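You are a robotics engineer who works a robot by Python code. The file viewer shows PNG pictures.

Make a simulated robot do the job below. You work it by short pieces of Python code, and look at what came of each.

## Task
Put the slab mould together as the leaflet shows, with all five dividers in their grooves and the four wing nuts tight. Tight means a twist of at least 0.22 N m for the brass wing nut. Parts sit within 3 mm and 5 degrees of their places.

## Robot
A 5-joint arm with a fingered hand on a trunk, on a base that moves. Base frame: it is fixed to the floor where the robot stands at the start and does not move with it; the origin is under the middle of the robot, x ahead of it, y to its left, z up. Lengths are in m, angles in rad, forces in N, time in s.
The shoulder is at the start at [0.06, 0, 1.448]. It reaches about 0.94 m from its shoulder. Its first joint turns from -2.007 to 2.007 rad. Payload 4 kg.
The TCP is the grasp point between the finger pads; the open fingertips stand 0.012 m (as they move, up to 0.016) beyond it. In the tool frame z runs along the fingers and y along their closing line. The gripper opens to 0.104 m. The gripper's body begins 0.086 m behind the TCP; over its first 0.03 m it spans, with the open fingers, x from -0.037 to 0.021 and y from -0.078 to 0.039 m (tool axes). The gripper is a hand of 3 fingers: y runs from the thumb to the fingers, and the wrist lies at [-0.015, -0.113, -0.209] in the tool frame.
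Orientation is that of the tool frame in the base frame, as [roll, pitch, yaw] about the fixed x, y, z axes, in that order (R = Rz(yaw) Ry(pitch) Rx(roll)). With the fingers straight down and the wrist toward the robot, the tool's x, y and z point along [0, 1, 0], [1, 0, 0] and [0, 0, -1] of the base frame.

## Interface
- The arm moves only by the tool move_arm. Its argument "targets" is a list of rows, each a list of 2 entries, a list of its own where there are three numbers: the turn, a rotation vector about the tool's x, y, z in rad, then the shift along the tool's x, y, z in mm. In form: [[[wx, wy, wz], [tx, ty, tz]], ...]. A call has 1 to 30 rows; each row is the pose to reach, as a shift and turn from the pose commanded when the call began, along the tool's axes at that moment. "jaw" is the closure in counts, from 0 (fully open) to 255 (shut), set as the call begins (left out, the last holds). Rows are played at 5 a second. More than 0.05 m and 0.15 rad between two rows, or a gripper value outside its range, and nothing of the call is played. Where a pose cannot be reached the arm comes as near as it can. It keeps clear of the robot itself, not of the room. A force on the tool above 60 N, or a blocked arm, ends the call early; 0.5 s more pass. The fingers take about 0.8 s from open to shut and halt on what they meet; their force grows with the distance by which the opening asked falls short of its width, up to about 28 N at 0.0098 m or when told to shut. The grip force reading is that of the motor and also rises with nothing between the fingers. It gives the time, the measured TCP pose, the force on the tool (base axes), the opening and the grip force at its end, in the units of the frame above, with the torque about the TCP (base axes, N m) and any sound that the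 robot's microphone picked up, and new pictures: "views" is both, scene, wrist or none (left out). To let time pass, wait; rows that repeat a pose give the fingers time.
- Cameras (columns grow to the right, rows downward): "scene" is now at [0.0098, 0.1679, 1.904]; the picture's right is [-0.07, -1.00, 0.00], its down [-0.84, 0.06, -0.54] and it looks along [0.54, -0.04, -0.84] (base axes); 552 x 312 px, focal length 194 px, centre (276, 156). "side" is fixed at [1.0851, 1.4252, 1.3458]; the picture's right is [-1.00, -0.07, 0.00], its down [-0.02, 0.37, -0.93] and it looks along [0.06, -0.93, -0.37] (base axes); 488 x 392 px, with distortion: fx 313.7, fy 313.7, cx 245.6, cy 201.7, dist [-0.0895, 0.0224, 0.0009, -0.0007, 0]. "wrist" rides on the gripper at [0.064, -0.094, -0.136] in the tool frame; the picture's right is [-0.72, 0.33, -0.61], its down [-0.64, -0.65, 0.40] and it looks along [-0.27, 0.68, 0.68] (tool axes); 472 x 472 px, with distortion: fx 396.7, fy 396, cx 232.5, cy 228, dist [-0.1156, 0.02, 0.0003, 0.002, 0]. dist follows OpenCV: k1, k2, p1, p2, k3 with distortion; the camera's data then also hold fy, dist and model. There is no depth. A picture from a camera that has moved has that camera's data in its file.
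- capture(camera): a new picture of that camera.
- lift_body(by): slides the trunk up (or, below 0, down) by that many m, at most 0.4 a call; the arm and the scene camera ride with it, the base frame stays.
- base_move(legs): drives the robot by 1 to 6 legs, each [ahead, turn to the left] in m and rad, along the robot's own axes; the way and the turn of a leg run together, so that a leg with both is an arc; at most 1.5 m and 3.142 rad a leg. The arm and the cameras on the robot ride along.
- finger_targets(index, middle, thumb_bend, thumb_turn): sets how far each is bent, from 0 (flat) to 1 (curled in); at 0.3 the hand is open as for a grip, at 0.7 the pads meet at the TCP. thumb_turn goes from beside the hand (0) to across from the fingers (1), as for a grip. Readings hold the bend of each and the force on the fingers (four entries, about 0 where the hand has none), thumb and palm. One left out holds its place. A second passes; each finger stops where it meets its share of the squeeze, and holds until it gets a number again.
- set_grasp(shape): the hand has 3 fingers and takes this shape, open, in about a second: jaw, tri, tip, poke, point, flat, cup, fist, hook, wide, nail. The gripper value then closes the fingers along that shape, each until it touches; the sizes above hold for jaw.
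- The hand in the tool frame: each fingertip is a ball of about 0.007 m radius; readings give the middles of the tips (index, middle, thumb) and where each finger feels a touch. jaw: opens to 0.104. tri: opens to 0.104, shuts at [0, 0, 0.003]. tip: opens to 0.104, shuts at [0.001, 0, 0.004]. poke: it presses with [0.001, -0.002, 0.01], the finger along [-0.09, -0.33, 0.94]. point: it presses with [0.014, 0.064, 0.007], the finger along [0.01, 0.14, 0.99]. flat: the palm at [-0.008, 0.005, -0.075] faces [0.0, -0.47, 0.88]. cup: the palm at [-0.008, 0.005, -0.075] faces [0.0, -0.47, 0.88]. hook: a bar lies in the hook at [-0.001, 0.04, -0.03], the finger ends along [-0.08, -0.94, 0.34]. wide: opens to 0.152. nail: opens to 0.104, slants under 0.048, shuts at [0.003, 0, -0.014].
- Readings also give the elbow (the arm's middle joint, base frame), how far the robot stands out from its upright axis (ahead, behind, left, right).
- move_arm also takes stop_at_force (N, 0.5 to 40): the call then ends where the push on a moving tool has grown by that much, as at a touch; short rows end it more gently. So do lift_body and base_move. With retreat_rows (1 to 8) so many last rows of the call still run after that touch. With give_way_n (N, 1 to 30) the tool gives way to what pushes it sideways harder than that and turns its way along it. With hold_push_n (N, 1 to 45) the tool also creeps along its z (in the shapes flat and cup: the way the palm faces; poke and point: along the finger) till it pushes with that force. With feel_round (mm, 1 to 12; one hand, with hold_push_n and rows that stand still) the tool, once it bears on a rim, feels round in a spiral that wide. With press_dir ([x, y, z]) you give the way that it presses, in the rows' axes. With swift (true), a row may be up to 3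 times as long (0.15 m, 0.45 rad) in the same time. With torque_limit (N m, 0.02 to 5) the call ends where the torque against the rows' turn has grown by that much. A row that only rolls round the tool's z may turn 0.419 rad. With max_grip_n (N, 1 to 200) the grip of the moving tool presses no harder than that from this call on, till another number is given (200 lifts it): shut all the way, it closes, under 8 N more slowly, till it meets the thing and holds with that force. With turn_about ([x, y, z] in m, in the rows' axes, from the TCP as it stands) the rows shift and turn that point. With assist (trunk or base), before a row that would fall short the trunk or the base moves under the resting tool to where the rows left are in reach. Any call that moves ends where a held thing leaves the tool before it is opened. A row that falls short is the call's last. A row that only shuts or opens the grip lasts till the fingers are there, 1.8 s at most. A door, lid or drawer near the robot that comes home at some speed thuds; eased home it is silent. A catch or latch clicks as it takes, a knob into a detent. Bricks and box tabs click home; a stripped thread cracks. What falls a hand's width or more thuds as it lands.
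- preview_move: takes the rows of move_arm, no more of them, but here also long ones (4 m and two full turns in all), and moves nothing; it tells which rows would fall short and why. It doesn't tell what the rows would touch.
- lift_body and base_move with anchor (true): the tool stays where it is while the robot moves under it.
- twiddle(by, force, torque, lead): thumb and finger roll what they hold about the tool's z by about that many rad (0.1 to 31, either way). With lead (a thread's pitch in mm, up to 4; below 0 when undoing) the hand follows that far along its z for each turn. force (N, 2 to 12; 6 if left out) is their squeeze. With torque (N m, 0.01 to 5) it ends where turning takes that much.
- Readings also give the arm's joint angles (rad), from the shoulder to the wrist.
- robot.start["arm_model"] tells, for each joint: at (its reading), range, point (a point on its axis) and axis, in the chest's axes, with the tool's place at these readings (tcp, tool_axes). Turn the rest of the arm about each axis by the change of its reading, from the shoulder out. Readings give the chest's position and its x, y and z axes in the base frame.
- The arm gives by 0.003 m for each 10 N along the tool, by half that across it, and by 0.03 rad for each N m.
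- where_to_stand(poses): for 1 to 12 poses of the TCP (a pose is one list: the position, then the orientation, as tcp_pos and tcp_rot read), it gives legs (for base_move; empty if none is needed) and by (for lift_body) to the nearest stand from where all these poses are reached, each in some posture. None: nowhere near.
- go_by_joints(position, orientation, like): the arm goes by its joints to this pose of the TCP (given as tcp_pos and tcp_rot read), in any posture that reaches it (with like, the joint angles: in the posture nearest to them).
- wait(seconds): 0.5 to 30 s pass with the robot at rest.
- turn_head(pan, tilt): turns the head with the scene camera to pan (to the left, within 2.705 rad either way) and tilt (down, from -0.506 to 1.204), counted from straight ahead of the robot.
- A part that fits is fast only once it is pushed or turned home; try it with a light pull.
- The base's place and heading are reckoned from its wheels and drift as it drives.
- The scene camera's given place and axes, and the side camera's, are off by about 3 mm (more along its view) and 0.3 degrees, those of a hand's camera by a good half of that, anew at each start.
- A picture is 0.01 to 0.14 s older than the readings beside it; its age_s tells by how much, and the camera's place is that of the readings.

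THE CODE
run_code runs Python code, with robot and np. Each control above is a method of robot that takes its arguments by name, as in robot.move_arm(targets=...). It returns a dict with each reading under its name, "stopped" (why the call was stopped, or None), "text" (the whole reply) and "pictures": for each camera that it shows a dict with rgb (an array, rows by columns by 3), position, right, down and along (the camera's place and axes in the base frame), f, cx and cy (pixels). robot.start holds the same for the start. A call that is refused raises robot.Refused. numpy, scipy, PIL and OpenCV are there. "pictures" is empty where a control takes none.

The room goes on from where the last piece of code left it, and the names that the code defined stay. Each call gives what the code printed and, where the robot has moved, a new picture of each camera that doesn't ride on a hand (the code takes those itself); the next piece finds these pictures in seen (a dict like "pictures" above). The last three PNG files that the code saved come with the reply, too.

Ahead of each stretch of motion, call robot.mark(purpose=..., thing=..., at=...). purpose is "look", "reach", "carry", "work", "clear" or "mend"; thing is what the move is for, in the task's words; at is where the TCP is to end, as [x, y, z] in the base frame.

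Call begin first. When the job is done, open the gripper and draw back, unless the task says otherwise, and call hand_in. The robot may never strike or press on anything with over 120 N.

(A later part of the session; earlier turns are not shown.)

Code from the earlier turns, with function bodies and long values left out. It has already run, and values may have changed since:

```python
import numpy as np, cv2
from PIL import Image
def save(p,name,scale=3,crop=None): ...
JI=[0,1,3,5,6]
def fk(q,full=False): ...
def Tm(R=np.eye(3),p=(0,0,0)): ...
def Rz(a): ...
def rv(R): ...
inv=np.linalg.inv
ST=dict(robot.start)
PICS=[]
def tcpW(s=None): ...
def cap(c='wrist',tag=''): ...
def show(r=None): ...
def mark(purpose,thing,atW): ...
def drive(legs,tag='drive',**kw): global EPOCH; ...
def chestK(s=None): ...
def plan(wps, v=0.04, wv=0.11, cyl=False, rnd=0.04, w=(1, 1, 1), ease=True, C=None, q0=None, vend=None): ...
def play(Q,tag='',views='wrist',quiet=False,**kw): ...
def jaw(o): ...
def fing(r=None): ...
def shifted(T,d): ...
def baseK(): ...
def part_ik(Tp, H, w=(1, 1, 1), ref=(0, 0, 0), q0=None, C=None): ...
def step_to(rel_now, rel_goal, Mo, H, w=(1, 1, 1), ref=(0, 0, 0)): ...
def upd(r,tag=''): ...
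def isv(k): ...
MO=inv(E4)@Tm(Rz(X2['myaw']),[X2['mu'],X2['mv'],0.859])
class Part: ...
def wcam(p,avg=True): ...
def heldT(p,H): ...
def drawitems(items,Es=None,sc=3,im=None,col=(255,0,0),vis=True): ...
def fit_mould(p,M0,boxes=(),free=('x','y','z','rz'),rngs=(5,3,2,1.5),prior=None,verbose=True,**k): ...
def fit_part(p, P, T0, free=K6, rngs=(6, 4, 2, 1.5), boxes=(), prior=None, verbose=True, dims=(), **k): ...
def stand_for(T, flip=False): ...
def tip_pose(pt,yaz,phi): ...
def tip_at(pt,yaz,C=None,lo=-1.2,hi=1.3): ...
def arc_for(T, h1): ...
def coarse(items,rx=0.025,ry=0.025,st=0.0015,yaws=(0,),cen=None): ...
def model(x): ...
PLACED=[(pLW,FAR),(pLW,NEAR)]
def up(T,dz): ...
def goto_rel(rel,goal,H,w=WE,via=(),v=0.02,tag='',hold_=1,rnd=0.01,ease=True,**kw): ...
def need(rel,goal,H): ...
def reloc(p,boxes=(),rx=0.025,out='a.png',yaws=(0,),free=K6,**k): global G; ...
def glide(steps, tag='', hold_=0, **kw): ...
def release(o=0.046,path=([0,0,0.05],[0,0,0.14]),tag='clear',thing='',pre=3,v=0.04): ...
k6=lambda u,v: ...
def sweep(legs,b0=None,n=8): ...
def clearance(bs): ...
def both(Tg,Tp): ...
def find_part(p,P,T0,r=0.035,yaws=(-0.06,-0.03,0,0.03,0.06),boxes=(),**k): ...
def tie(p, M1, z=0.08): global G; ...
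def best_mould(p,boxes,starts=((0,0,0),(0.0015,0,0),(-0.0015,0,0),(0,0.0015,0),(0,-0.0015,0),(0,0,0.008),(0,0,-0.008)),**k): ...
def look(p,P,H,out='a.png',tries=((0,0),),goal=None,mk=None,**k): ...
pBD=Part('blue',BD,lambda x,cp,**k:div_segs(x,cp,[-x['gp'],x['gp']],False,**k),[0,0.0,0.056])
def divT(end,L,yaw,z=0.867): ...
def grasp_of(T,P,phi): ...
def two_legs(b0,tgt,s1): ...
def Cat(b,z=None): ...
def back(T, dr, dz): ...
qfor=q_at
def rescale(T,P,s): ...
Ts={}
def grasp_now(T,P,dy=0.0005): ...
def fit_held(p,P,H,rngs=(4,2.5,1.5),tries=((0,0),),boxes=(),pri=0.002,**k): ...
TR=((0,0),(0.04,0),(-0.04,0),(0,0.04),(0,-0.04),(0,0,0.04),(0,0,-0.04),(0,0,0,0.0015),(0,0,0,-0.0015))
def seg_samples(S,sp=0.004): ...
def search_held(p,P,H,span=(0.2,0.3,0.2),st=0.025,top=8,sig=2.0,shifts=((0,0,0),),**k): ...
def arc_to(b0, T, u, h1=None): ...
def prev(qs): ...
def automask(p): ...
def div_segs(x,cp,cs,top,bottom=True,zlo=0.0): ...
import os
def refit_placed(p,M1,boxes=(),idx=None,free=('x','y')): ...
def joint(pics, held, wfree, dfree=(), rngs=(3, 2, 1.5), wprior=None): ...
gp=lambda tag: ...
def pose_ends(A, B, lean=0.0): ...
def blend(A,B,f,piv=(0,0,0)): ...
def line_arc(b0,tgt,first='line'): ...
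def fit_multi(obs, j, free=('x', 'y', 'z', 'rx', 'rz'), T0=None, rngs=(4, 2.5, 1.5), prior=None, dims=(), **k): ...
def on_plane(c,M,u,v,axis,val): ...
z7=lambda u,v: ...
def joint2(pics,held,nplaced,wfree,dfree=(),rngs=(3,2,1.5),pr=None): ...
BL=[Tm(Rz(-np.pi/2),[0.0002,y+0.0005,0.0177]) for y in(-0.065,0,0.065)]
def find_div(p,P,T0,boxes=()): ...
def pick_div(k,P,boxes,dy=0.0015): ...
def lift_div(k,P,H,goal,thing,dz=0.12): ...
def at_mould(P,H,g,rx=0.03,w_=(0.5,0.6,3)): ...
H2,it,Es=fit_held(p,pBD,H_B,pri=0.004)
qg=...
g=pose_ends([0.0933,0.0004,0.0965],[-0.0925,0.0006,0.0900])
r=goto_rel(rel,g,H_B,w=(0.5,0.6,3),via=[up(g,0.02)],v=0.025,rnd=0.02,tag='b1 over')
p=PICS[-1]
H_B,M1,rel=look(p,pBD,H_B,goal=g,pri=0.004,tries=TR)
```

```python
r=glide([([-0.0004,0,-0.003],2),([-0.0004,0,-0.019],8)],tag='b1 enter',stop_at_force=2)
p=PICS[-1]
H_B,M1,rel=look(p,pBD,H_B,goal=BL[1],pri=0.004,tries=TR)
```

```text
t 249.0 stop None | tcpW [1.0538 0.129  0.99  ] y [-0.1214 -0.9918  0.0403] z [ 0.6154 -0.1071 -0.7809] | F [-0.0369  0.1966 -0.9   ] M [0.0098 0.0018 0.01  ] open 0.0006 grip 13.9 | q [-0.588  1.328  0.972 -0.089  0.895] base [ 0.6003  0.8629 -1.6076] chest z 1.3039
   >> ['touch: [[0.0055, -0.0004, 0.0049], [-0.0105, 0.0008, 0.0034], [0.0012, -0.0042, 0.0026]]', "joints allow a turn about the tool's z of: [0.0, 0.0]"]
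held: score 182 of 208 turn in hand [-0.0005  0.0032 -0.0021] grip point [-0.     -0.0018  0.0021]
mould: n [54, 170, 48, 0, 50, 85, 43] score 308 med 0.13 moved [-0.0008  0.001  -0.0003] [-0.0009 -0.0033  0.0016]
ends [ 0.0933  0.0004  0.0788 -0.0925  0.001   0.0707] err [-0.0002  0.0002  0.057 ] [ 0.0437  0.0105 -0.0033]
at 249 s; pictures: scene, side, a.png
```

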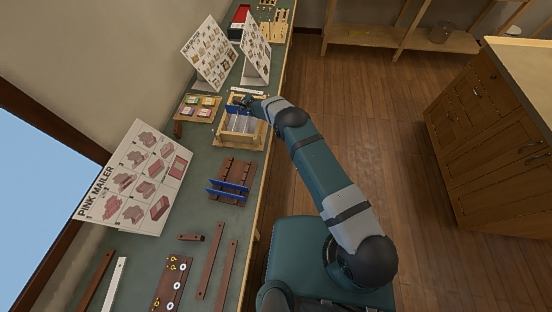

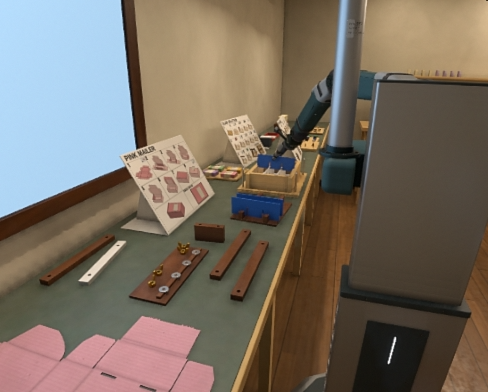

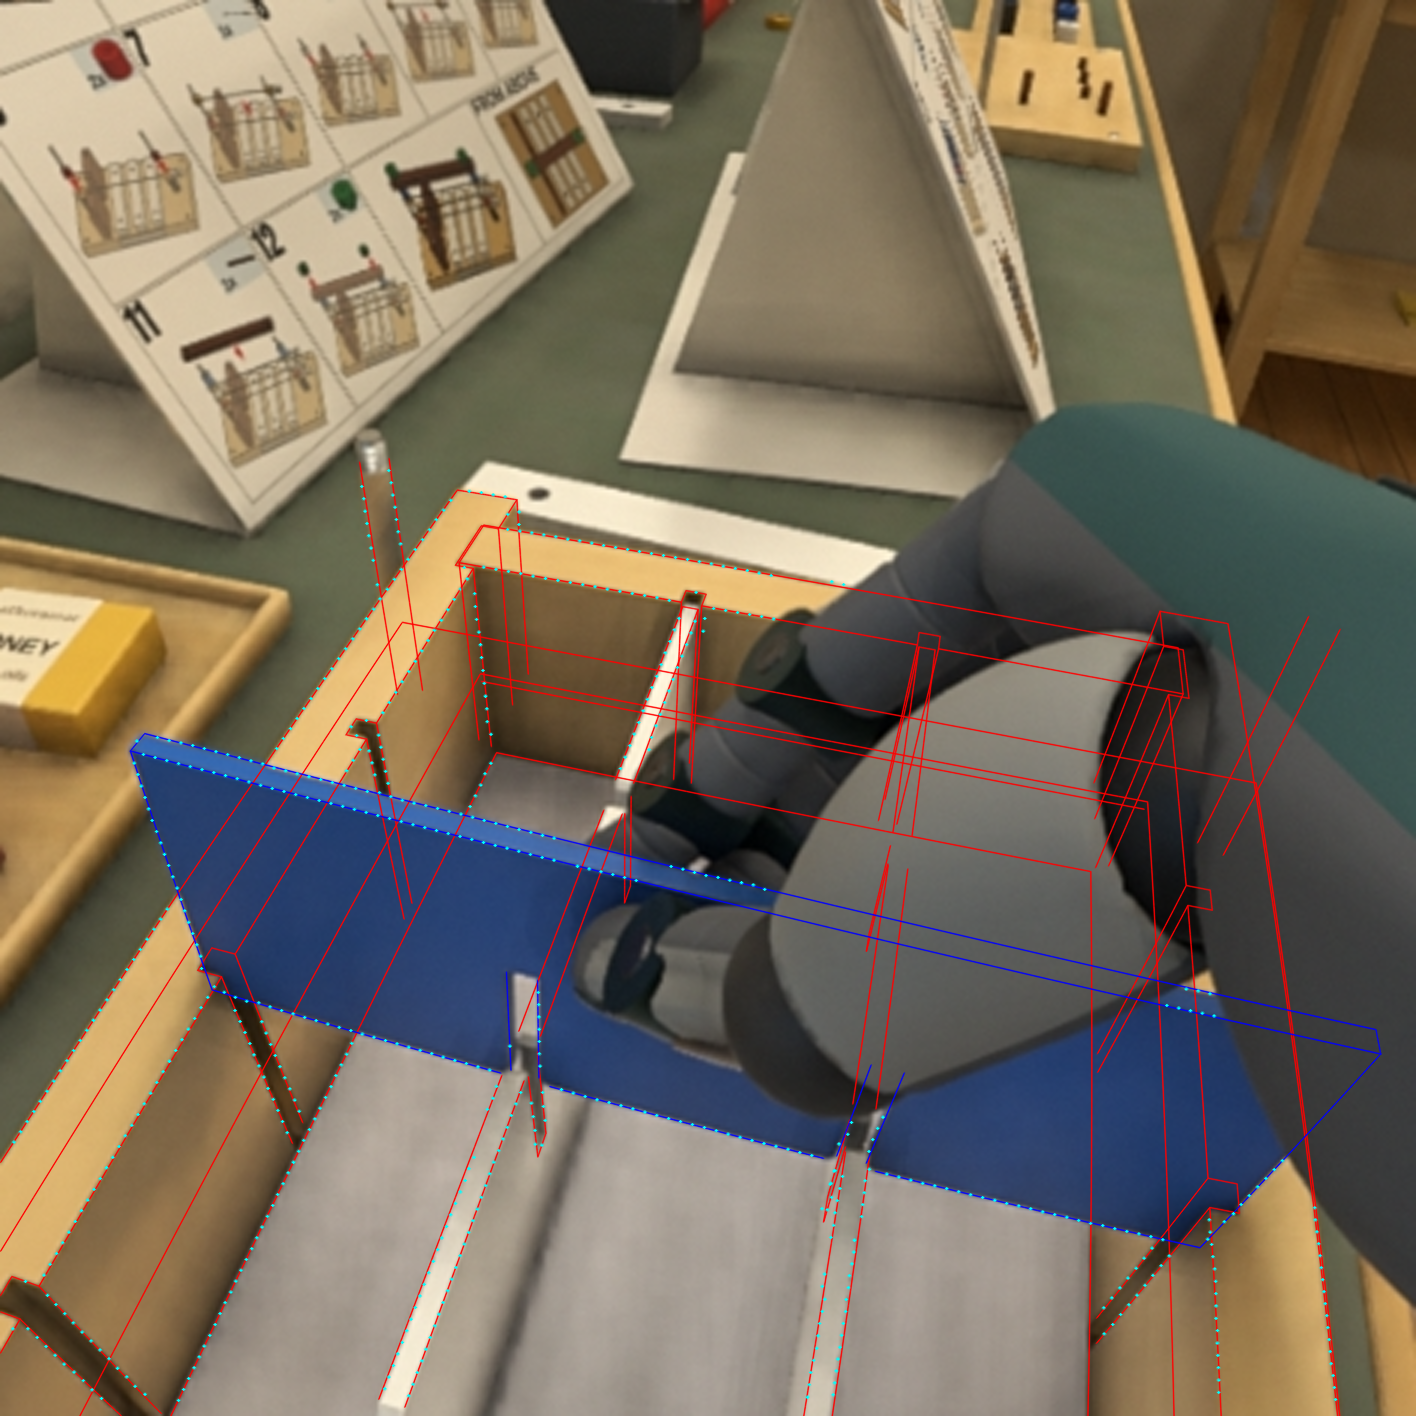

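```python
r=glide([([0.0007,0,-0.022],5),([0.0012,0.0002,-0.032],4),([0.0022,0.0003,-0.050],5),([0.0024,0.0003,-0.061],5)],tag='b1 seat',stop_at_force=4)
p=PICS[-1];fing()
H_B,M1,rel=look(p,pBD,H_B,goal=BL[1],pri=0.003,tries=TR)
```

```text
t 253.4 stop stopped in row 19: the force on the tool changed by as much as was asked; the commanded pose now lies on the row's line, as far along as the tool got | tcpW [1.0584 0.1281 0.9333] y [-0.1226 -0.9917  0.0394] z [ 0.6192 -0.1074 -0.7778] | F [-0.08   -0.1166  1.3   ] M [-0.024 -0.035  0.   ] open 0.0005 grip 14.4 | q [-0.592  1.489  0.82  -0.098  0.897] base [ 0.6025  0.8625 -1.6092] chest z 1.3038
   >> ['touch: [[0.006, -0.0002, 0.0042], [-0.0107, 0.0017, 0.0032], [-0.0001, -0.0041, 0.0026]]', "joints allow a turn about the tool's z of: [0.0, 0.0]", "stopped in row 19: the force on the tool changed by as much as was asked; the commanded pose now lies on the row's line, as far along as the tool got"]
bend [0.7, 0.71, 0.68, 1.0] ff [8.6, 4.2, 0.1, 0.1, 12.9, 0.0] tips [[0.0058, 0.0039, 0.0046], [-0.0105, 0.006, 0.0028], [0.0002, -0.0093, 0.0022]] touch [[0.006, -0.0002, 0.0042], [-0.0107, 0.0017, 0.0032], [-0.0001, -0.0041, 0.0026]]
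held: score 157 of 184 turn in hand [-0.057   0.0135 -0.0098] grip point [-0.0018 -0.      0.0054]
mould: n [75, 201, 12, 0, 86, 169, 52] score 353 med 0.25 moved [ 0.002  -0.0002  0.0007] [-0.0045 -0.0086 -0.0008]
ends [ 0.0925 -0.0014  0.0132 -0.0934  0.0003  0.0162] err [ 0.0011 -0.0007 -0.003 ] [-0.0158  0.0276 -0.0096]
at 253 s; pictures: scene, side, a.png
```

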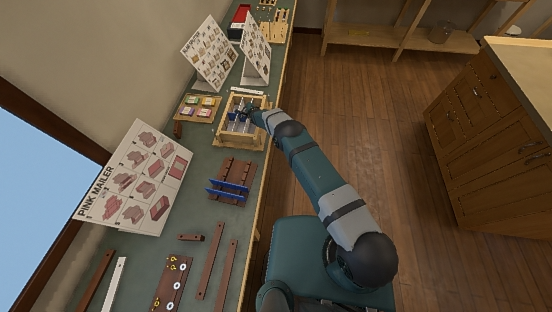

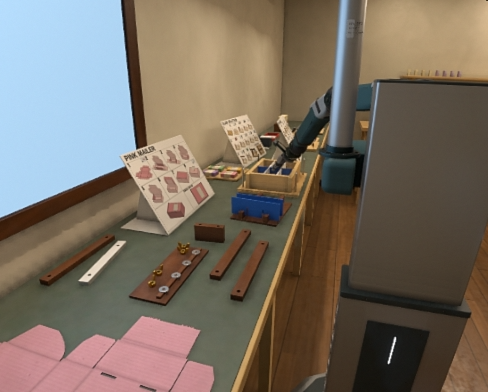

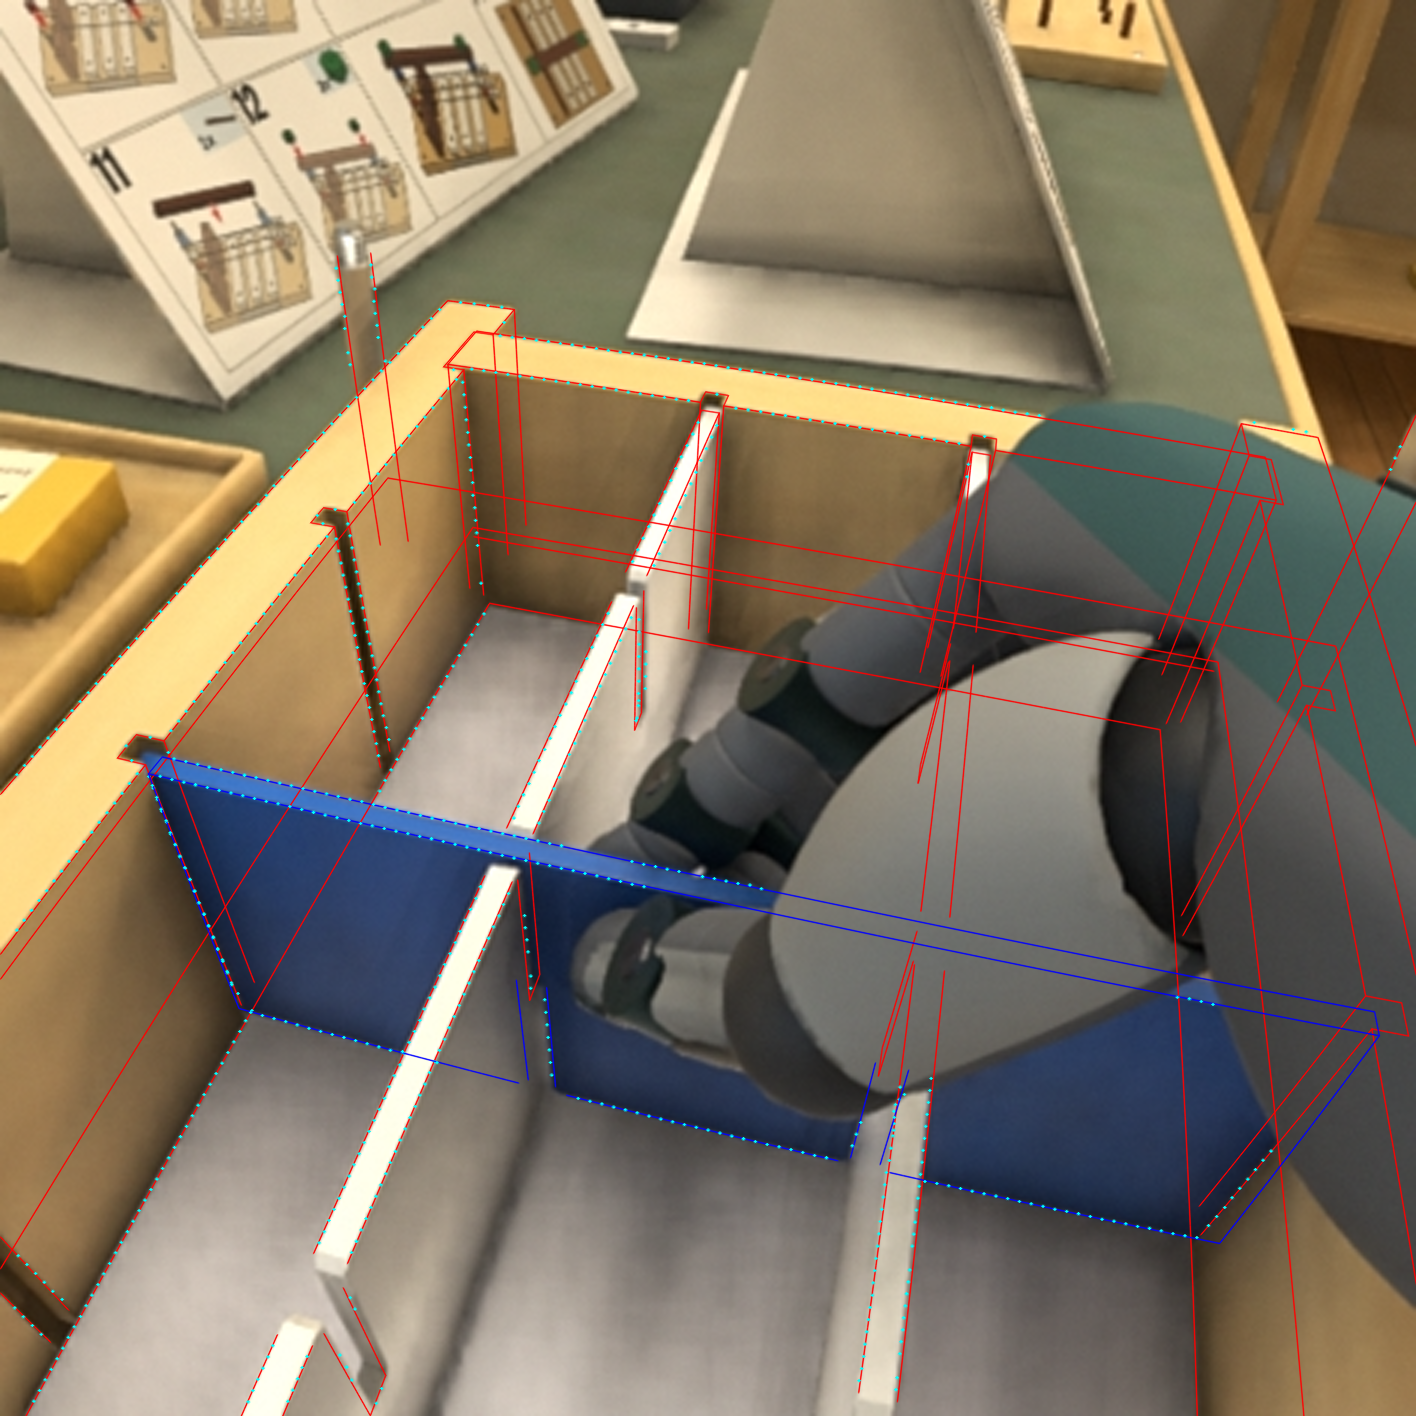

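```python
BL[1]=Tm(Rz(-np.pi/2-0.002),[0.0003,0.0007,0.0177]);PLACED.append((pBD,BL[1]))
pBD.piv=np.array([0,0.0115,0.0545])
Tg=grasp_of(Ts['b2'],pBD,np.radians(47));legs,bg=arc_to(baseK(),Tg,0.61);print(legs,bg,clearance(sweep(legs)))
qh=qfor(shifted(Tg,[0,0,0.115]),Cat(bg));T=tcpW();Q=plan([shifted(T,[0,0,0.06]),qh],v=0.035,rnd=0.03)
print((chestK()@fk(qh))[:3,3],len(Q))
mark('clear','first blue divider',(chestK()@fk(qh))[:3,3])
r=play([Q[0]]*2+Q,'b1 clear',jaw=jaw(0.020));pc=PICS[-1]
mark('reach','second blue divider',Tg[:3,3])
r=drive(legs,'to rack 4')
r=upd(robot.lift_body(by=-0.055),'trunk');show(r)
p=cap('wrist','b2 approach')
d=reloc(p,rx=0.02,yaws=(-0.02,0,0.02),out=None)
M1,it2,Es2=best_mould(p,[]);tie(p,M1)
im=drawitems(it2,Es2,col=(0,160,0));bx=[]
for k in('b3','b2'):
    Ts[k],it,Es=find_div(p,pBD,Ts[k] if k=='b2' else shifted(Ts['b2'],-0.045*Ts['b2'][:3,0]),bx);bx.append(pBD.box(Ts[k]));im=drawitems(it,Es,im=im)
Image.fromarray(im).save('a.png');save(pc,'b.png',2)
print(np.degrees(grasp_now(Ts['b2'],pBD)[1]),baseK())
```

```text
[[np.float64(-0.2509659596345671), np.float64(0.016455285277495353)]] [ 0.61    1.11   -1.5938] 0.08118938607530403
[1.0279 0.2818 1.0448] 10
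t 256.6 stop None | tcpW [1.0267 0.2808 1.0465] y [-0.1388 -0.9903  0.0045] z [ 0.7264 -0.1049 -0.6793] | F [0.0314 0.9214 0.3   ] M [ 0.0233 -0.016  -0.02  ] open 0.0186 grip 0.0 | q [-0.672  0.909  1.796 -0.562  1.061] base [ 0.6006  0.862  -1.6084] chest z 1.3039
   >> ["joints allow a turn about the tool's z of: [0.0, 0.0]"]
t 259.0 stop None | tcpW [1.0391 0.5353 1.0451] y [-0.1296 -0.9916 -0.0004] z [ 0.725  -0.0945 -0.6822] | F [ 1.0564 -0.2096  0.6   ] M [ 0.0018 -0.0098 -0.01  ] open 0.0186 grip 0.1 | q [-0.672  0.909  1.794 -0.56   1.061] base [ 0.6116  1.1055 -1.5974] chest z 1.3032
t 260.2 stop None | tcpW [1.0389 0.5344 0.9904] y [-0.1292 -0.9916  0.0011] z [ 0.7249 -0.0952 -0.6822] | F [0.1599 0.2333 0.7   ] M [-0.008  -0.0117  0.01  ] open 0.0186 grip 0.0 | q [-0.672  0.909  1.794 -0.559  1.061] base [ 0.6116  1.1055 -1.5974] chest z 1.2488
n [146, 93, 52, 81, 52, 35, 29, 65] median |res| 0.21 px x=0.0002(0.0001) y=0.0010(0.0002) z=0.0013(0.0001) rx=-0.0021(0.0005) ry=-0.0006(0.0007) rz=-0.0020(0.0005)
drift [-0.0017 -0.004   0.0013] [-0.0021 -0.0006 -0.002 ]
mould: n [146, 93, 52, 81, 52, 36, 29, 65] score 365 med 0.20 moved [ 0.0001 -0.0002  0.0013] [-0.0023 -0.0007 -0.    ]
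[1.0414 0.5857 0.8724] [ 0.0007  0.     -0.119 ] lean 0.0009554770343301844 134 137
[1.0357 0.541  0.8731] [ 0.0007  0.0003 -0.1183] lean 0.001267232697531738 167 172
46.805495234405214 [ 0.6085  1.1118 -1.599 ]
at 260 s; pictures: scene, side, a.png, b.png
```

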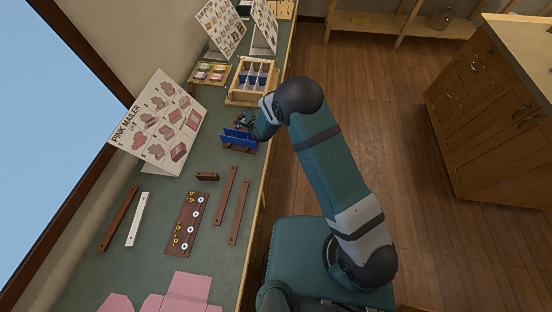

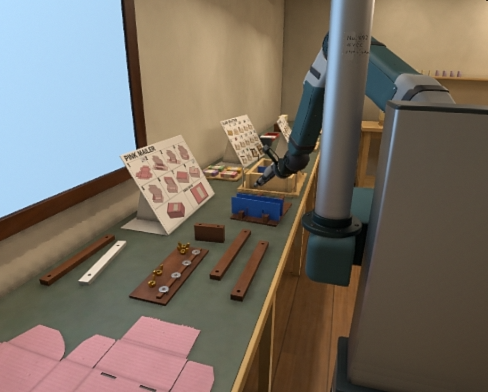

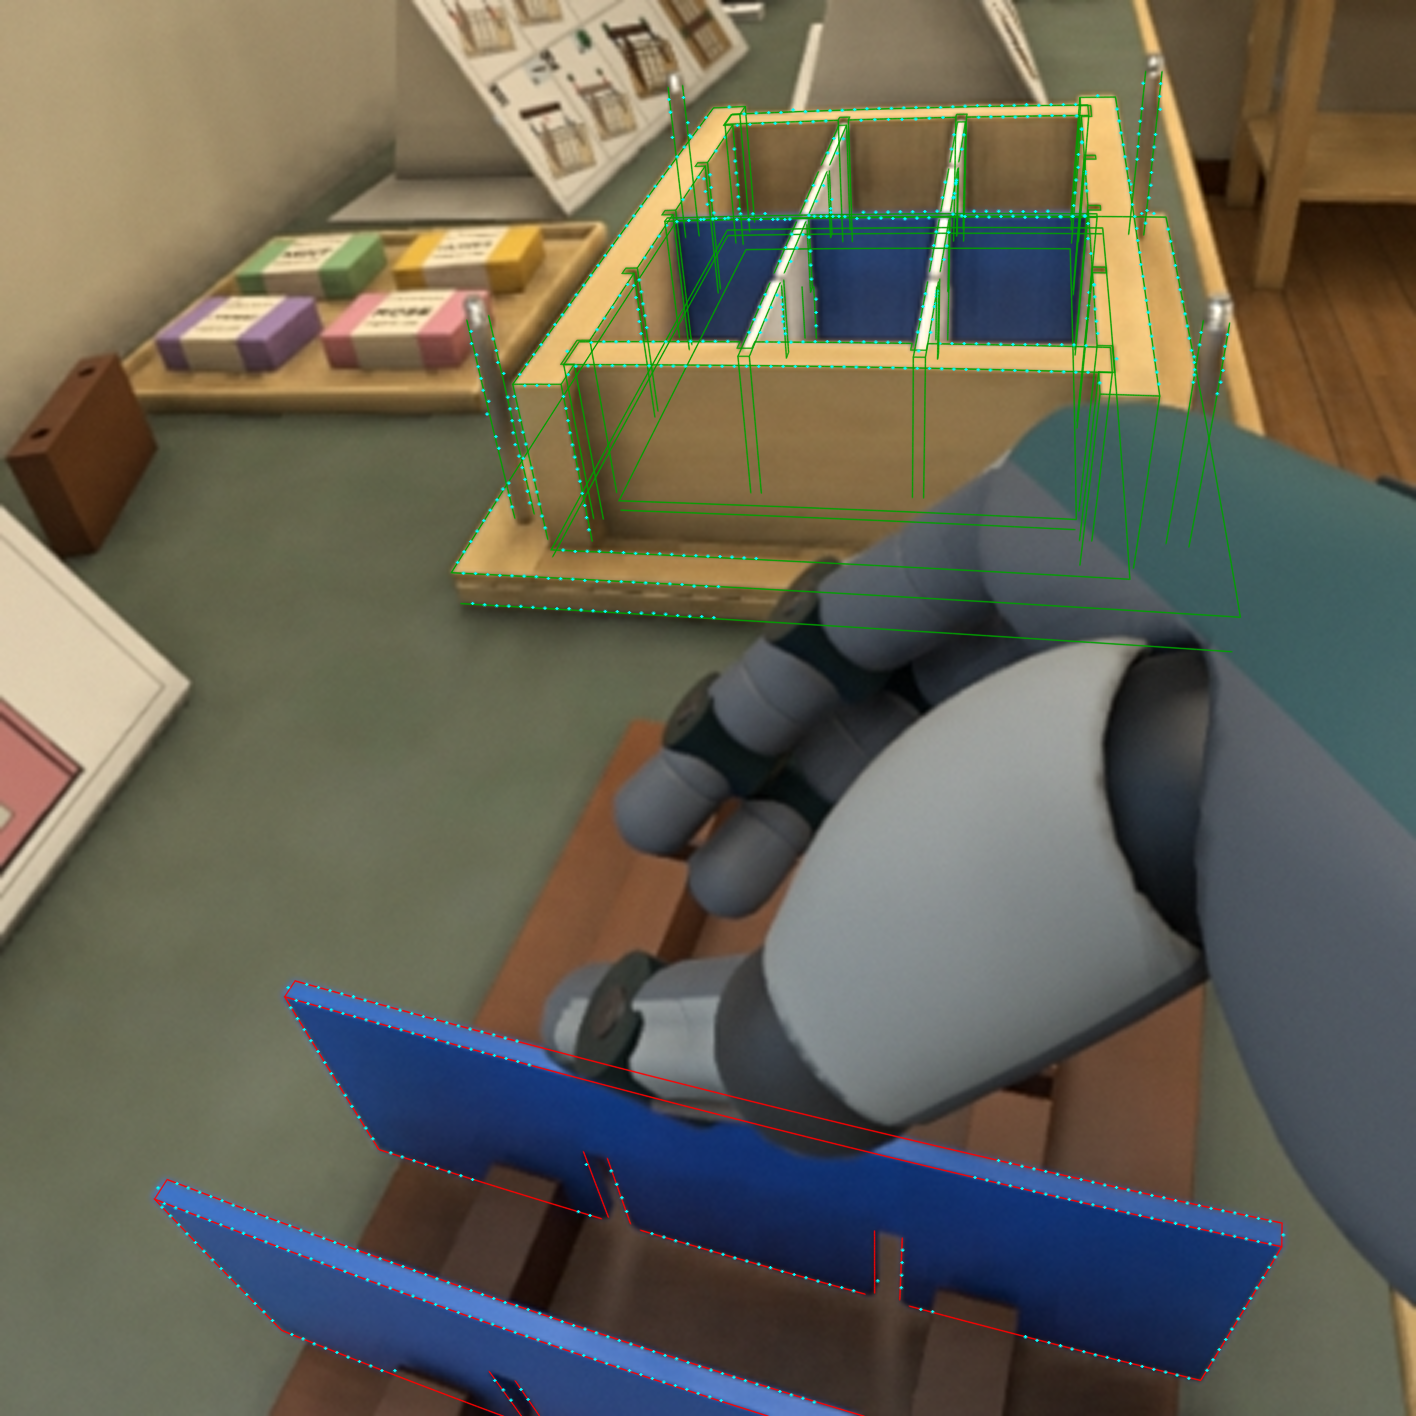

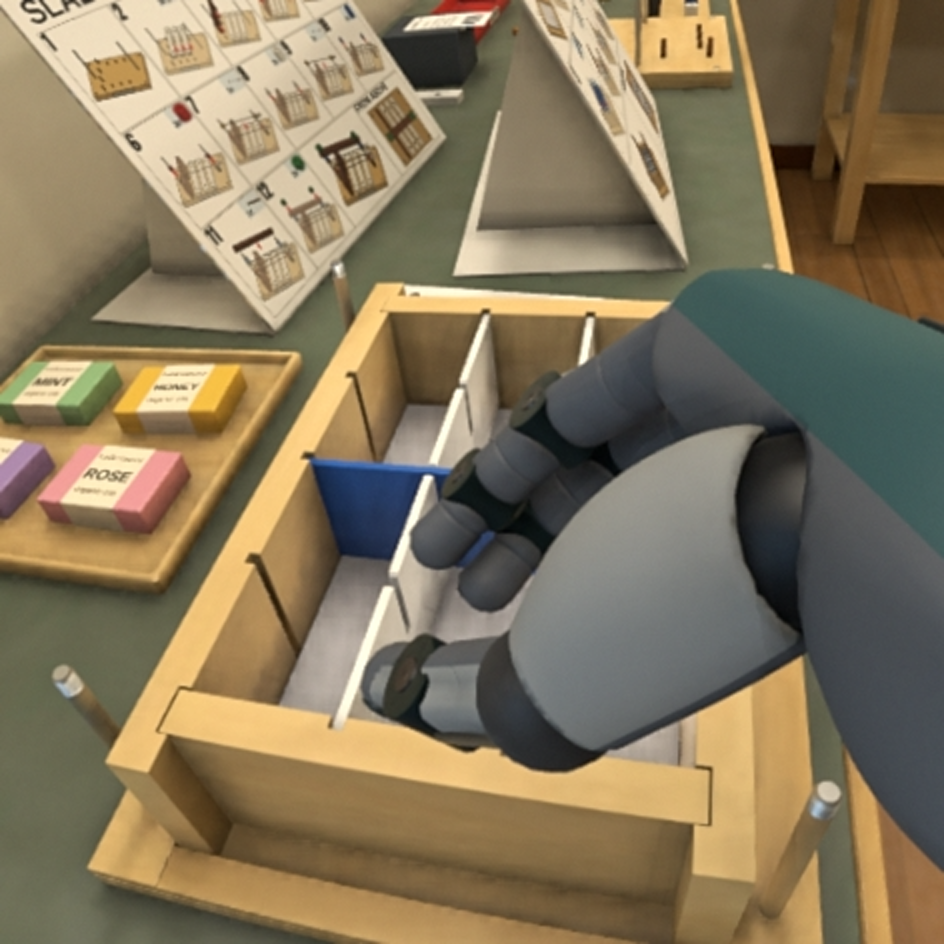

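```python
Ts['b2'][2,3]=0.8742
H_B=pick_div('b2',pBD,bx[:1],dy=0.001)
H_B=lift_div('b2',pBD,H_B,BL[0],'second blue divider');fing()
print(H_B)
def stands(goal,H,us):
  Tpl=MO@goal@inv(H)
  for u in us:
    lg,be=arc_to(baseK(),Tpl,u)
    try: q=qfor(Tpl,Cat(be))[JI]
    except Exception as e: q='far'
    print(np.array(lg),be,q,round(clearance(sweep(lg)),3),(Cat(be)@fk(np.array(ST['joint angles']))@H)[:3,3])
stands(BL[0],H_B,(0.545,0.555,0.565,0.575))
```

```text
phi 46.749374103637344
t 262.2 stop None | tcpW [1.0452 0.5399 0.932 ] y [-0.1158 -0.9933  0.0025] z [ 0.7226 -0.0859 -0.6859] | F [-0.369   0.3374  0.4   ] M [ 0.0276  0.0154 -0.02  ] open 0.0186 grip 0.1 | q [-0.679  1.065  1.705 -0.62   1.052] base [ 0.6115  1.1084 -1.5954] chest z 1.2489
   >> ["joints allow a turn about the tool's z of: [0.0, 0.0]"]
   >> ['mean force: [-0.24, 0.23, 0.45]', 'touch: [[0.0055, 0.0012, 0.0048], [-0.0112, 0.0008, 0.0042], [0.0, -0.0026, 0.003]]', "joints allow a turn about the tool's z of: [0.0, 0.0]"]
bend [0.69, 0.7, 0.7, 1.0] ff [5.5, 1.5, 0.0, 0.0, 7.1, 0.0] tips [[0.0065, 0.0055, 0.0052], [-0.011, 0.0072, 0.0036], [0.0003, -0.0088, 0.0027]] touch [[0.0055, 0.0012, 0.0048], [-0.0112, 0.0008, 0.0042], [0.0, -0.0026, 0.003]]
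bend [0.7, 0.7, 0.7, 1.0] ff [10.2, 3.4, 0.1, 0.0, 13.8, 0.1] tips [[0.0062, 0.0051, 0.0042], [-0.0105, 0.0071, 0.0026], [0.0007, -0.0087, 0.0034]] touch [[0.0062, 0.001, 0.0036], [-0.0117, 0.0021, 0.0036], [0.0002, -0.0025, 0.0037]]
t 264.0 stop None | tcpW [1.0449 0.5399 0.9319] y [-0.1143 -0.9934  0.0011] z [ 0.7208 -0.0837 -0.688 ] | F [ 0.2336 -0.1594 -0.4   ] M [-0.0135  0.0178 -0.04  ] open 0.0002 grip 13.7 | q [-0.677  1.065  1.705 -0.62   1.052] base [ 0.6115  1.1084 -1.5954] chest z 1.2489
held: score 166 of 184 turn in hand [-0.0008  0.0106  0.0124] grip point [ 0.001  -0.0014  0.0036]
[[-0.1058  0.9944 -0.0004  1.0362]
 [-0.9943 -0.1058 -0.0106  0.5425]
 [-0.0106 -0.0008  0.9999  0.875 ]
 [ 0.      0.      0.      1.    ]]
t 265.8 stop None | tcpW [1.0445 0.5385 1.0514] y [-0.1152 -0.9933  0.0038] z [ 0.7226 -0.0865 -0.6859] | F [-0.1965 -0.0371 -0.3   ] M [-0.0019  0.0098  0.01  ] open 0.0002 grip 14.1 | q [-0.677  0.768  1.826 -0.445  1.052] base [ 0.6115  1.1084 -1.5954] chest z 1.2489
   >> ['touch: [[0.0058, 0.0011, 0.0042], [-0.0103, 0.0015, 0.0024], [-0.0002, -0.0022, 0.0034]]', "joints allow a turn about the tool's z of: [0.0, 0.0]"]
held: score 185 of 205 turn in hand [ 0.0172 -0.0044  0.0478] grip point [ 0.0008 -0.0012  0.0037]
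[[-0.0583  0.9981 -0.0188  1.0367]
 [-0.9982 -0.0584 -0.0018  0.54  ]
 [-0.0028  0.0185  0.9998  0.9946]
 [ 0.      0.      0.      1.    ]]
bend [0.7, 0.7, 0.7, 1.0] ff [9.6, 4.4, 0.1, 0.0, 13.9, 0.0] tips [[0.0062, 0.0051, 0.0042], [-0.0105, 0.0071, 0.0026], [0.0007, -0.0087, 0.0034]] touch [[0.0058, 0.0011, 0.0042], [-0.0103, 0.0015, 0.0024], [-0.0002, -0.0022, 0.0034]]
[[ 0.0344  0.6981  0.7152 -0.0462]
 [ 0.9982 -0.0575  0.0082 -0.001 ]
 [ 0.0469  0.7137 -0.699   0.0336]
 [ 0.      0.      0.      1.    ]]
[[ 0.3988 -0.2633]] [ 0.545   0.7188 -1.8601] [-0.9663  1.2953  1.1095 -0.2477  1.0324] 0.039 [0.8114 0.0552 0.9947]
[[ 0.4127 -0.2033]] [ 0.555   0.7029 -1.8001] [-0.9062  1.2397  1.2375 -0.3202  1.0324] 0.029 [0.8607 0.0565 0.9947]
[[ 0.427  -0.1473]] [ 0.565   0.687  -1.7441] [-0.8502  1.1923  1.3504 -0.3857  1.0324] 0.019 [0.9064 0.0588 0.9947]
[[ 0.4417 -0.0951]] [ 0.575   0.6712 -1.6919] [-0.798   1.1511  1.4523 -0.4463  1.0324] 0.01 [0.9487 0.0616 0.9947]
at 266 s; pictures: scene, side, b.png, a.png
```

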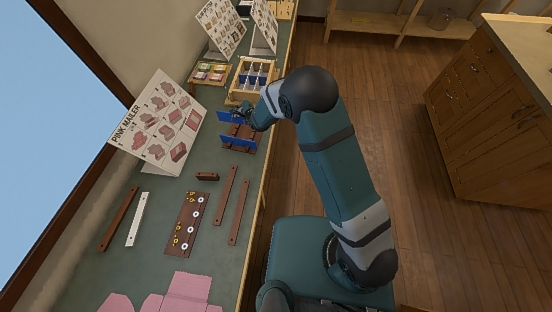

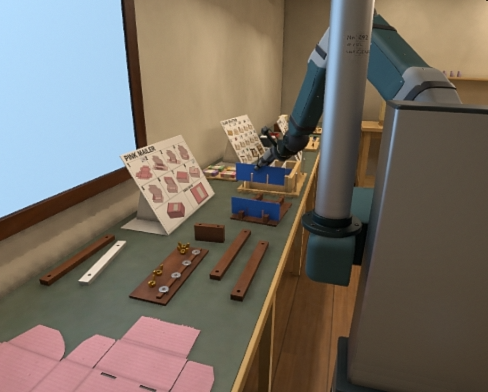

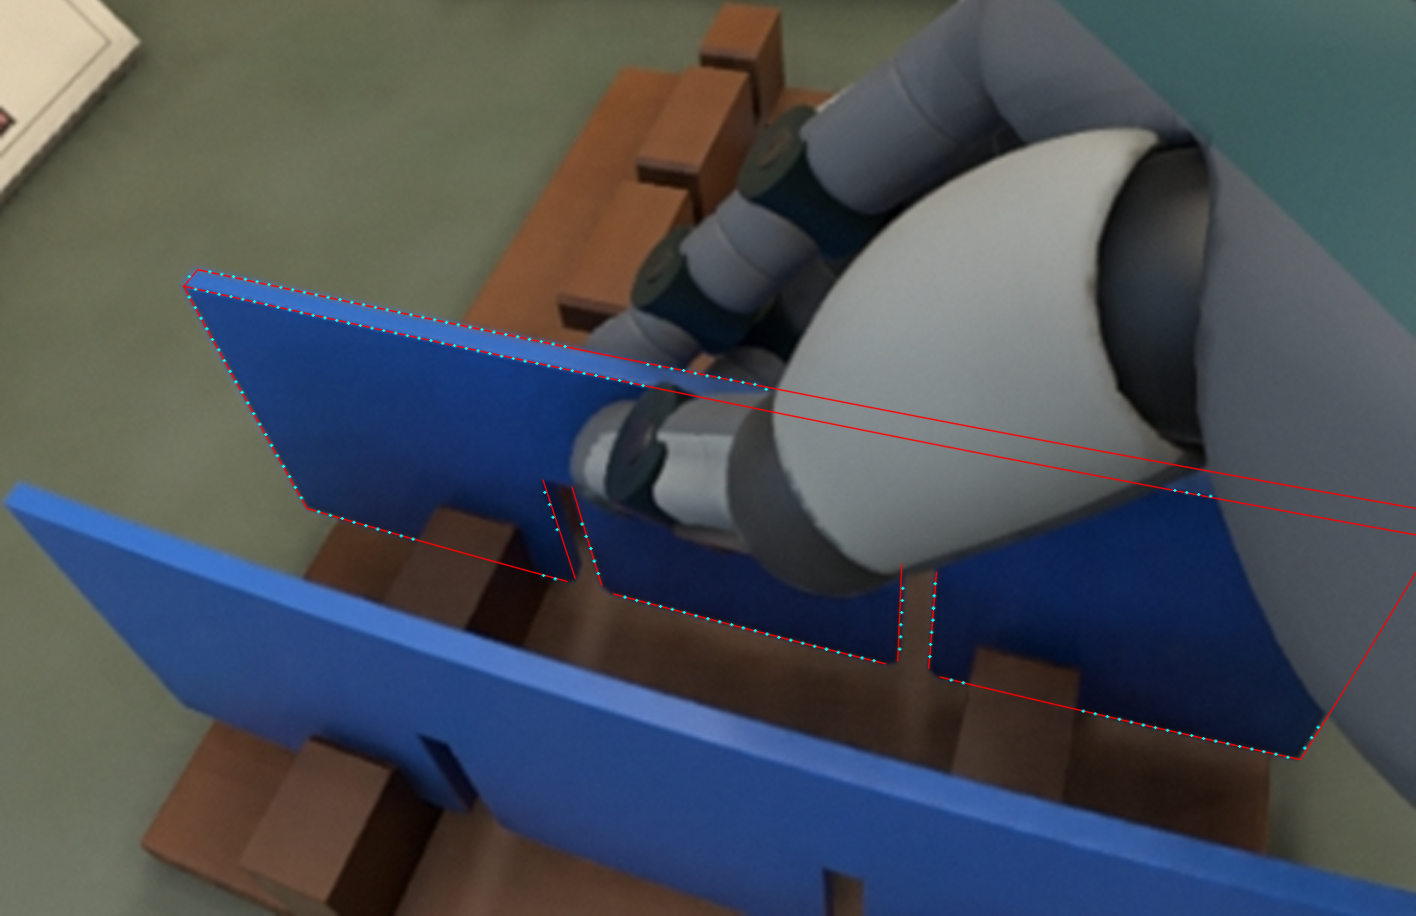

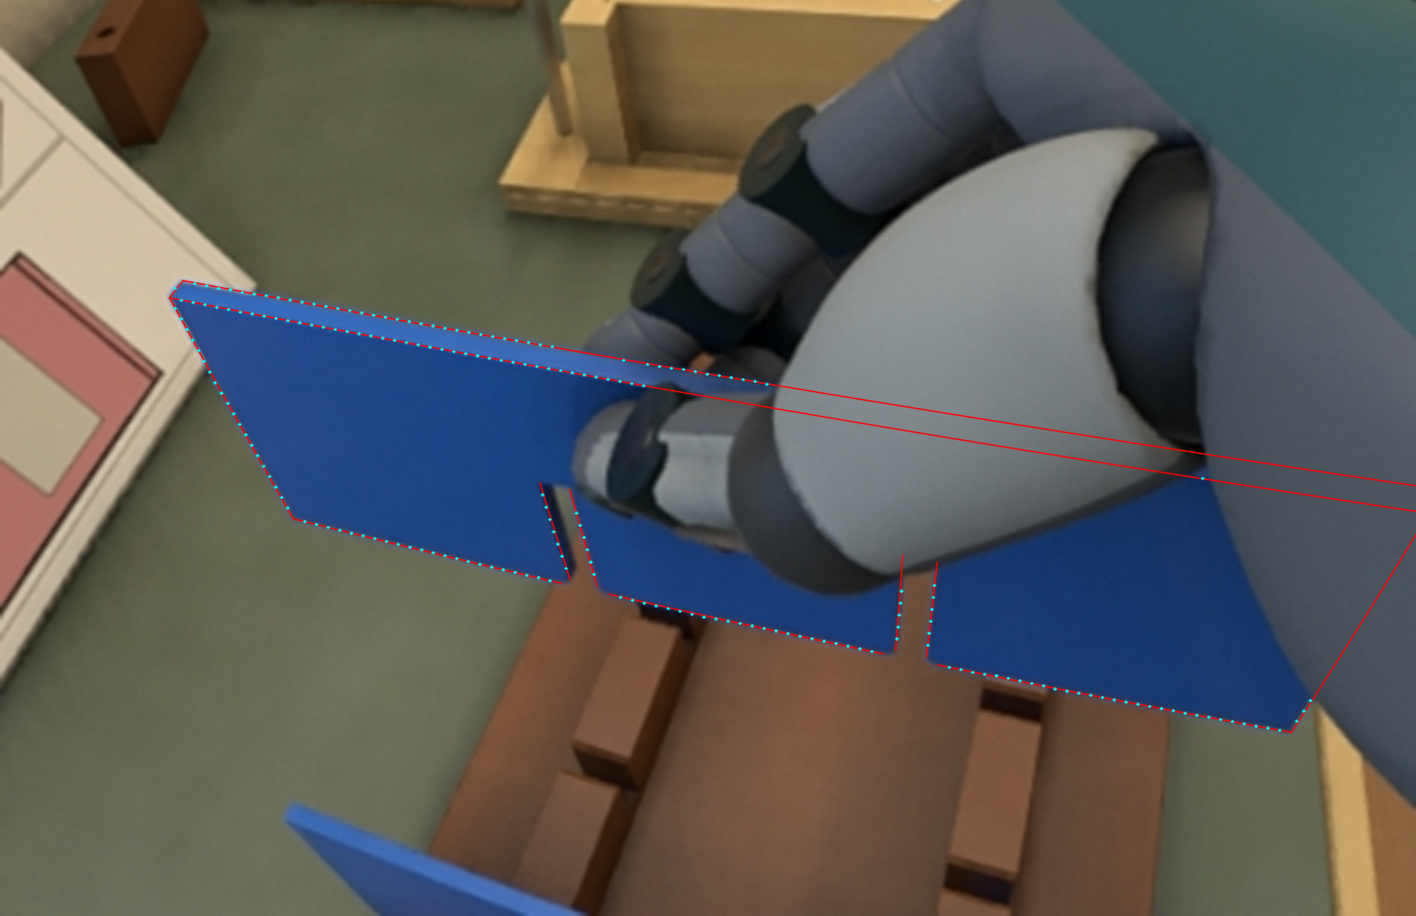

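```python
gE=up(BL[0],0.072)
lg,be=arc_to(baseK(),MO@gE@inv(H_B),0.548);print(lg,be,clearance(sweep(lg)))
r=drive(lg,'to mould b2')
qg,e,er=part_ik(MO@up(BL[0],0.115),H_B,(0.5,0.6,3));print(er)
Q=plan([qg],v=0.04,cyl=True);r=play(Q,'b2 swing',views=None)
p,H_B,M1,rel=at_mould(pBD,H_B,gE)
```

```text
[[np.float64(0.4029213812582868), np.float64(-0.24487989533992563)]] [ 0.548   0.714  -1.8417] 0.035995213521392594
t 268.5 stop None | tcpW [0.8421 0.0557 1.0505] y [-0.3413 -0.94    0.0018] z [ 0.6843 -0.2497 -0.6851] | F [ 0.2948  0.0557 -1.    ] M [ 0.0486 -0.0417  0.    ] open 0.0002 grip 13.5 | q [-0.679  0.77   1.826 -0.445  1.052] base [ 0.5478  0.7129 -1.8364] chest z 1.2492
[-0.0015 -0.0009 -0.0001]
t 270.4 stop None | tcpW [1.0573 0.0634 1.0485] y [-0.0779 -0.9969  0.0123] z [ 0.7118 -0.0642 -0.6995] | F [-0.6322 -0.4247  0.3   ] M [ 0.0061  0.0215 -0.02  ] open 0.0002 grip 14.2 | q [-0.937  1.018  1.293 -0.155  1.028] base [ 0.5478  0.713  -1.8364] chest z 1.2477
   >> ['touch: [[0.0066, 0.0007, 0.0041], [-0.0102, 0.0014, 0.0026], [-0.0005, -0.003, 0.0021]]', "joints allow a turn about the tool's z of: [0.0, 0.0]"]
held: score 178 of 195 turn in hand [-0.0082 -0.0292  0.0328] grip point [ 0.0011 -0.0014  0.0037]
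n [41, 87, 44, 0, 0, 44, 39, 0] median |res| 0.19 px x=0.0012(0.0001) y=0.0010(0.0001) z=0.0011(0.0001) rx=-0.0016(0.0016) ry=-0.0003(0.0007) rz=-0.0134(0.0008)
drift [-0.0011  0.0024  0.0011] [-0.0016 -0.0004  0.0066]
held: score 178 of 195 turn in hand [-0. -0. -0.] grip point [ 0.0011 -0.0014  0.0037]
mould: n [41, 87, 44, 0, 0, 44, 39, 0] score 181 med 0.19 moved [ 0.0001 -0.0002  0.001 ] [-0.0027 -0.0004 -0.0003]
ends [ 0.0946 -0.0676  0.1318 -0.0913 -0.0725  0.1338] err [0.0055 0.0015 0.0431] [-0.0104 -0.031   0.0266]
[ 0.555  0.714 -1.839] (np.float64(-0.008285322554711046), np.float64(0.5976225064116685))
[-0.9368  1.0954  1.2764 -0.2001  1.0743] [-0. -0.  0.] [0.0093 0.0054 0.0004]
at 270 s; pictures: scene, side, a.png
```

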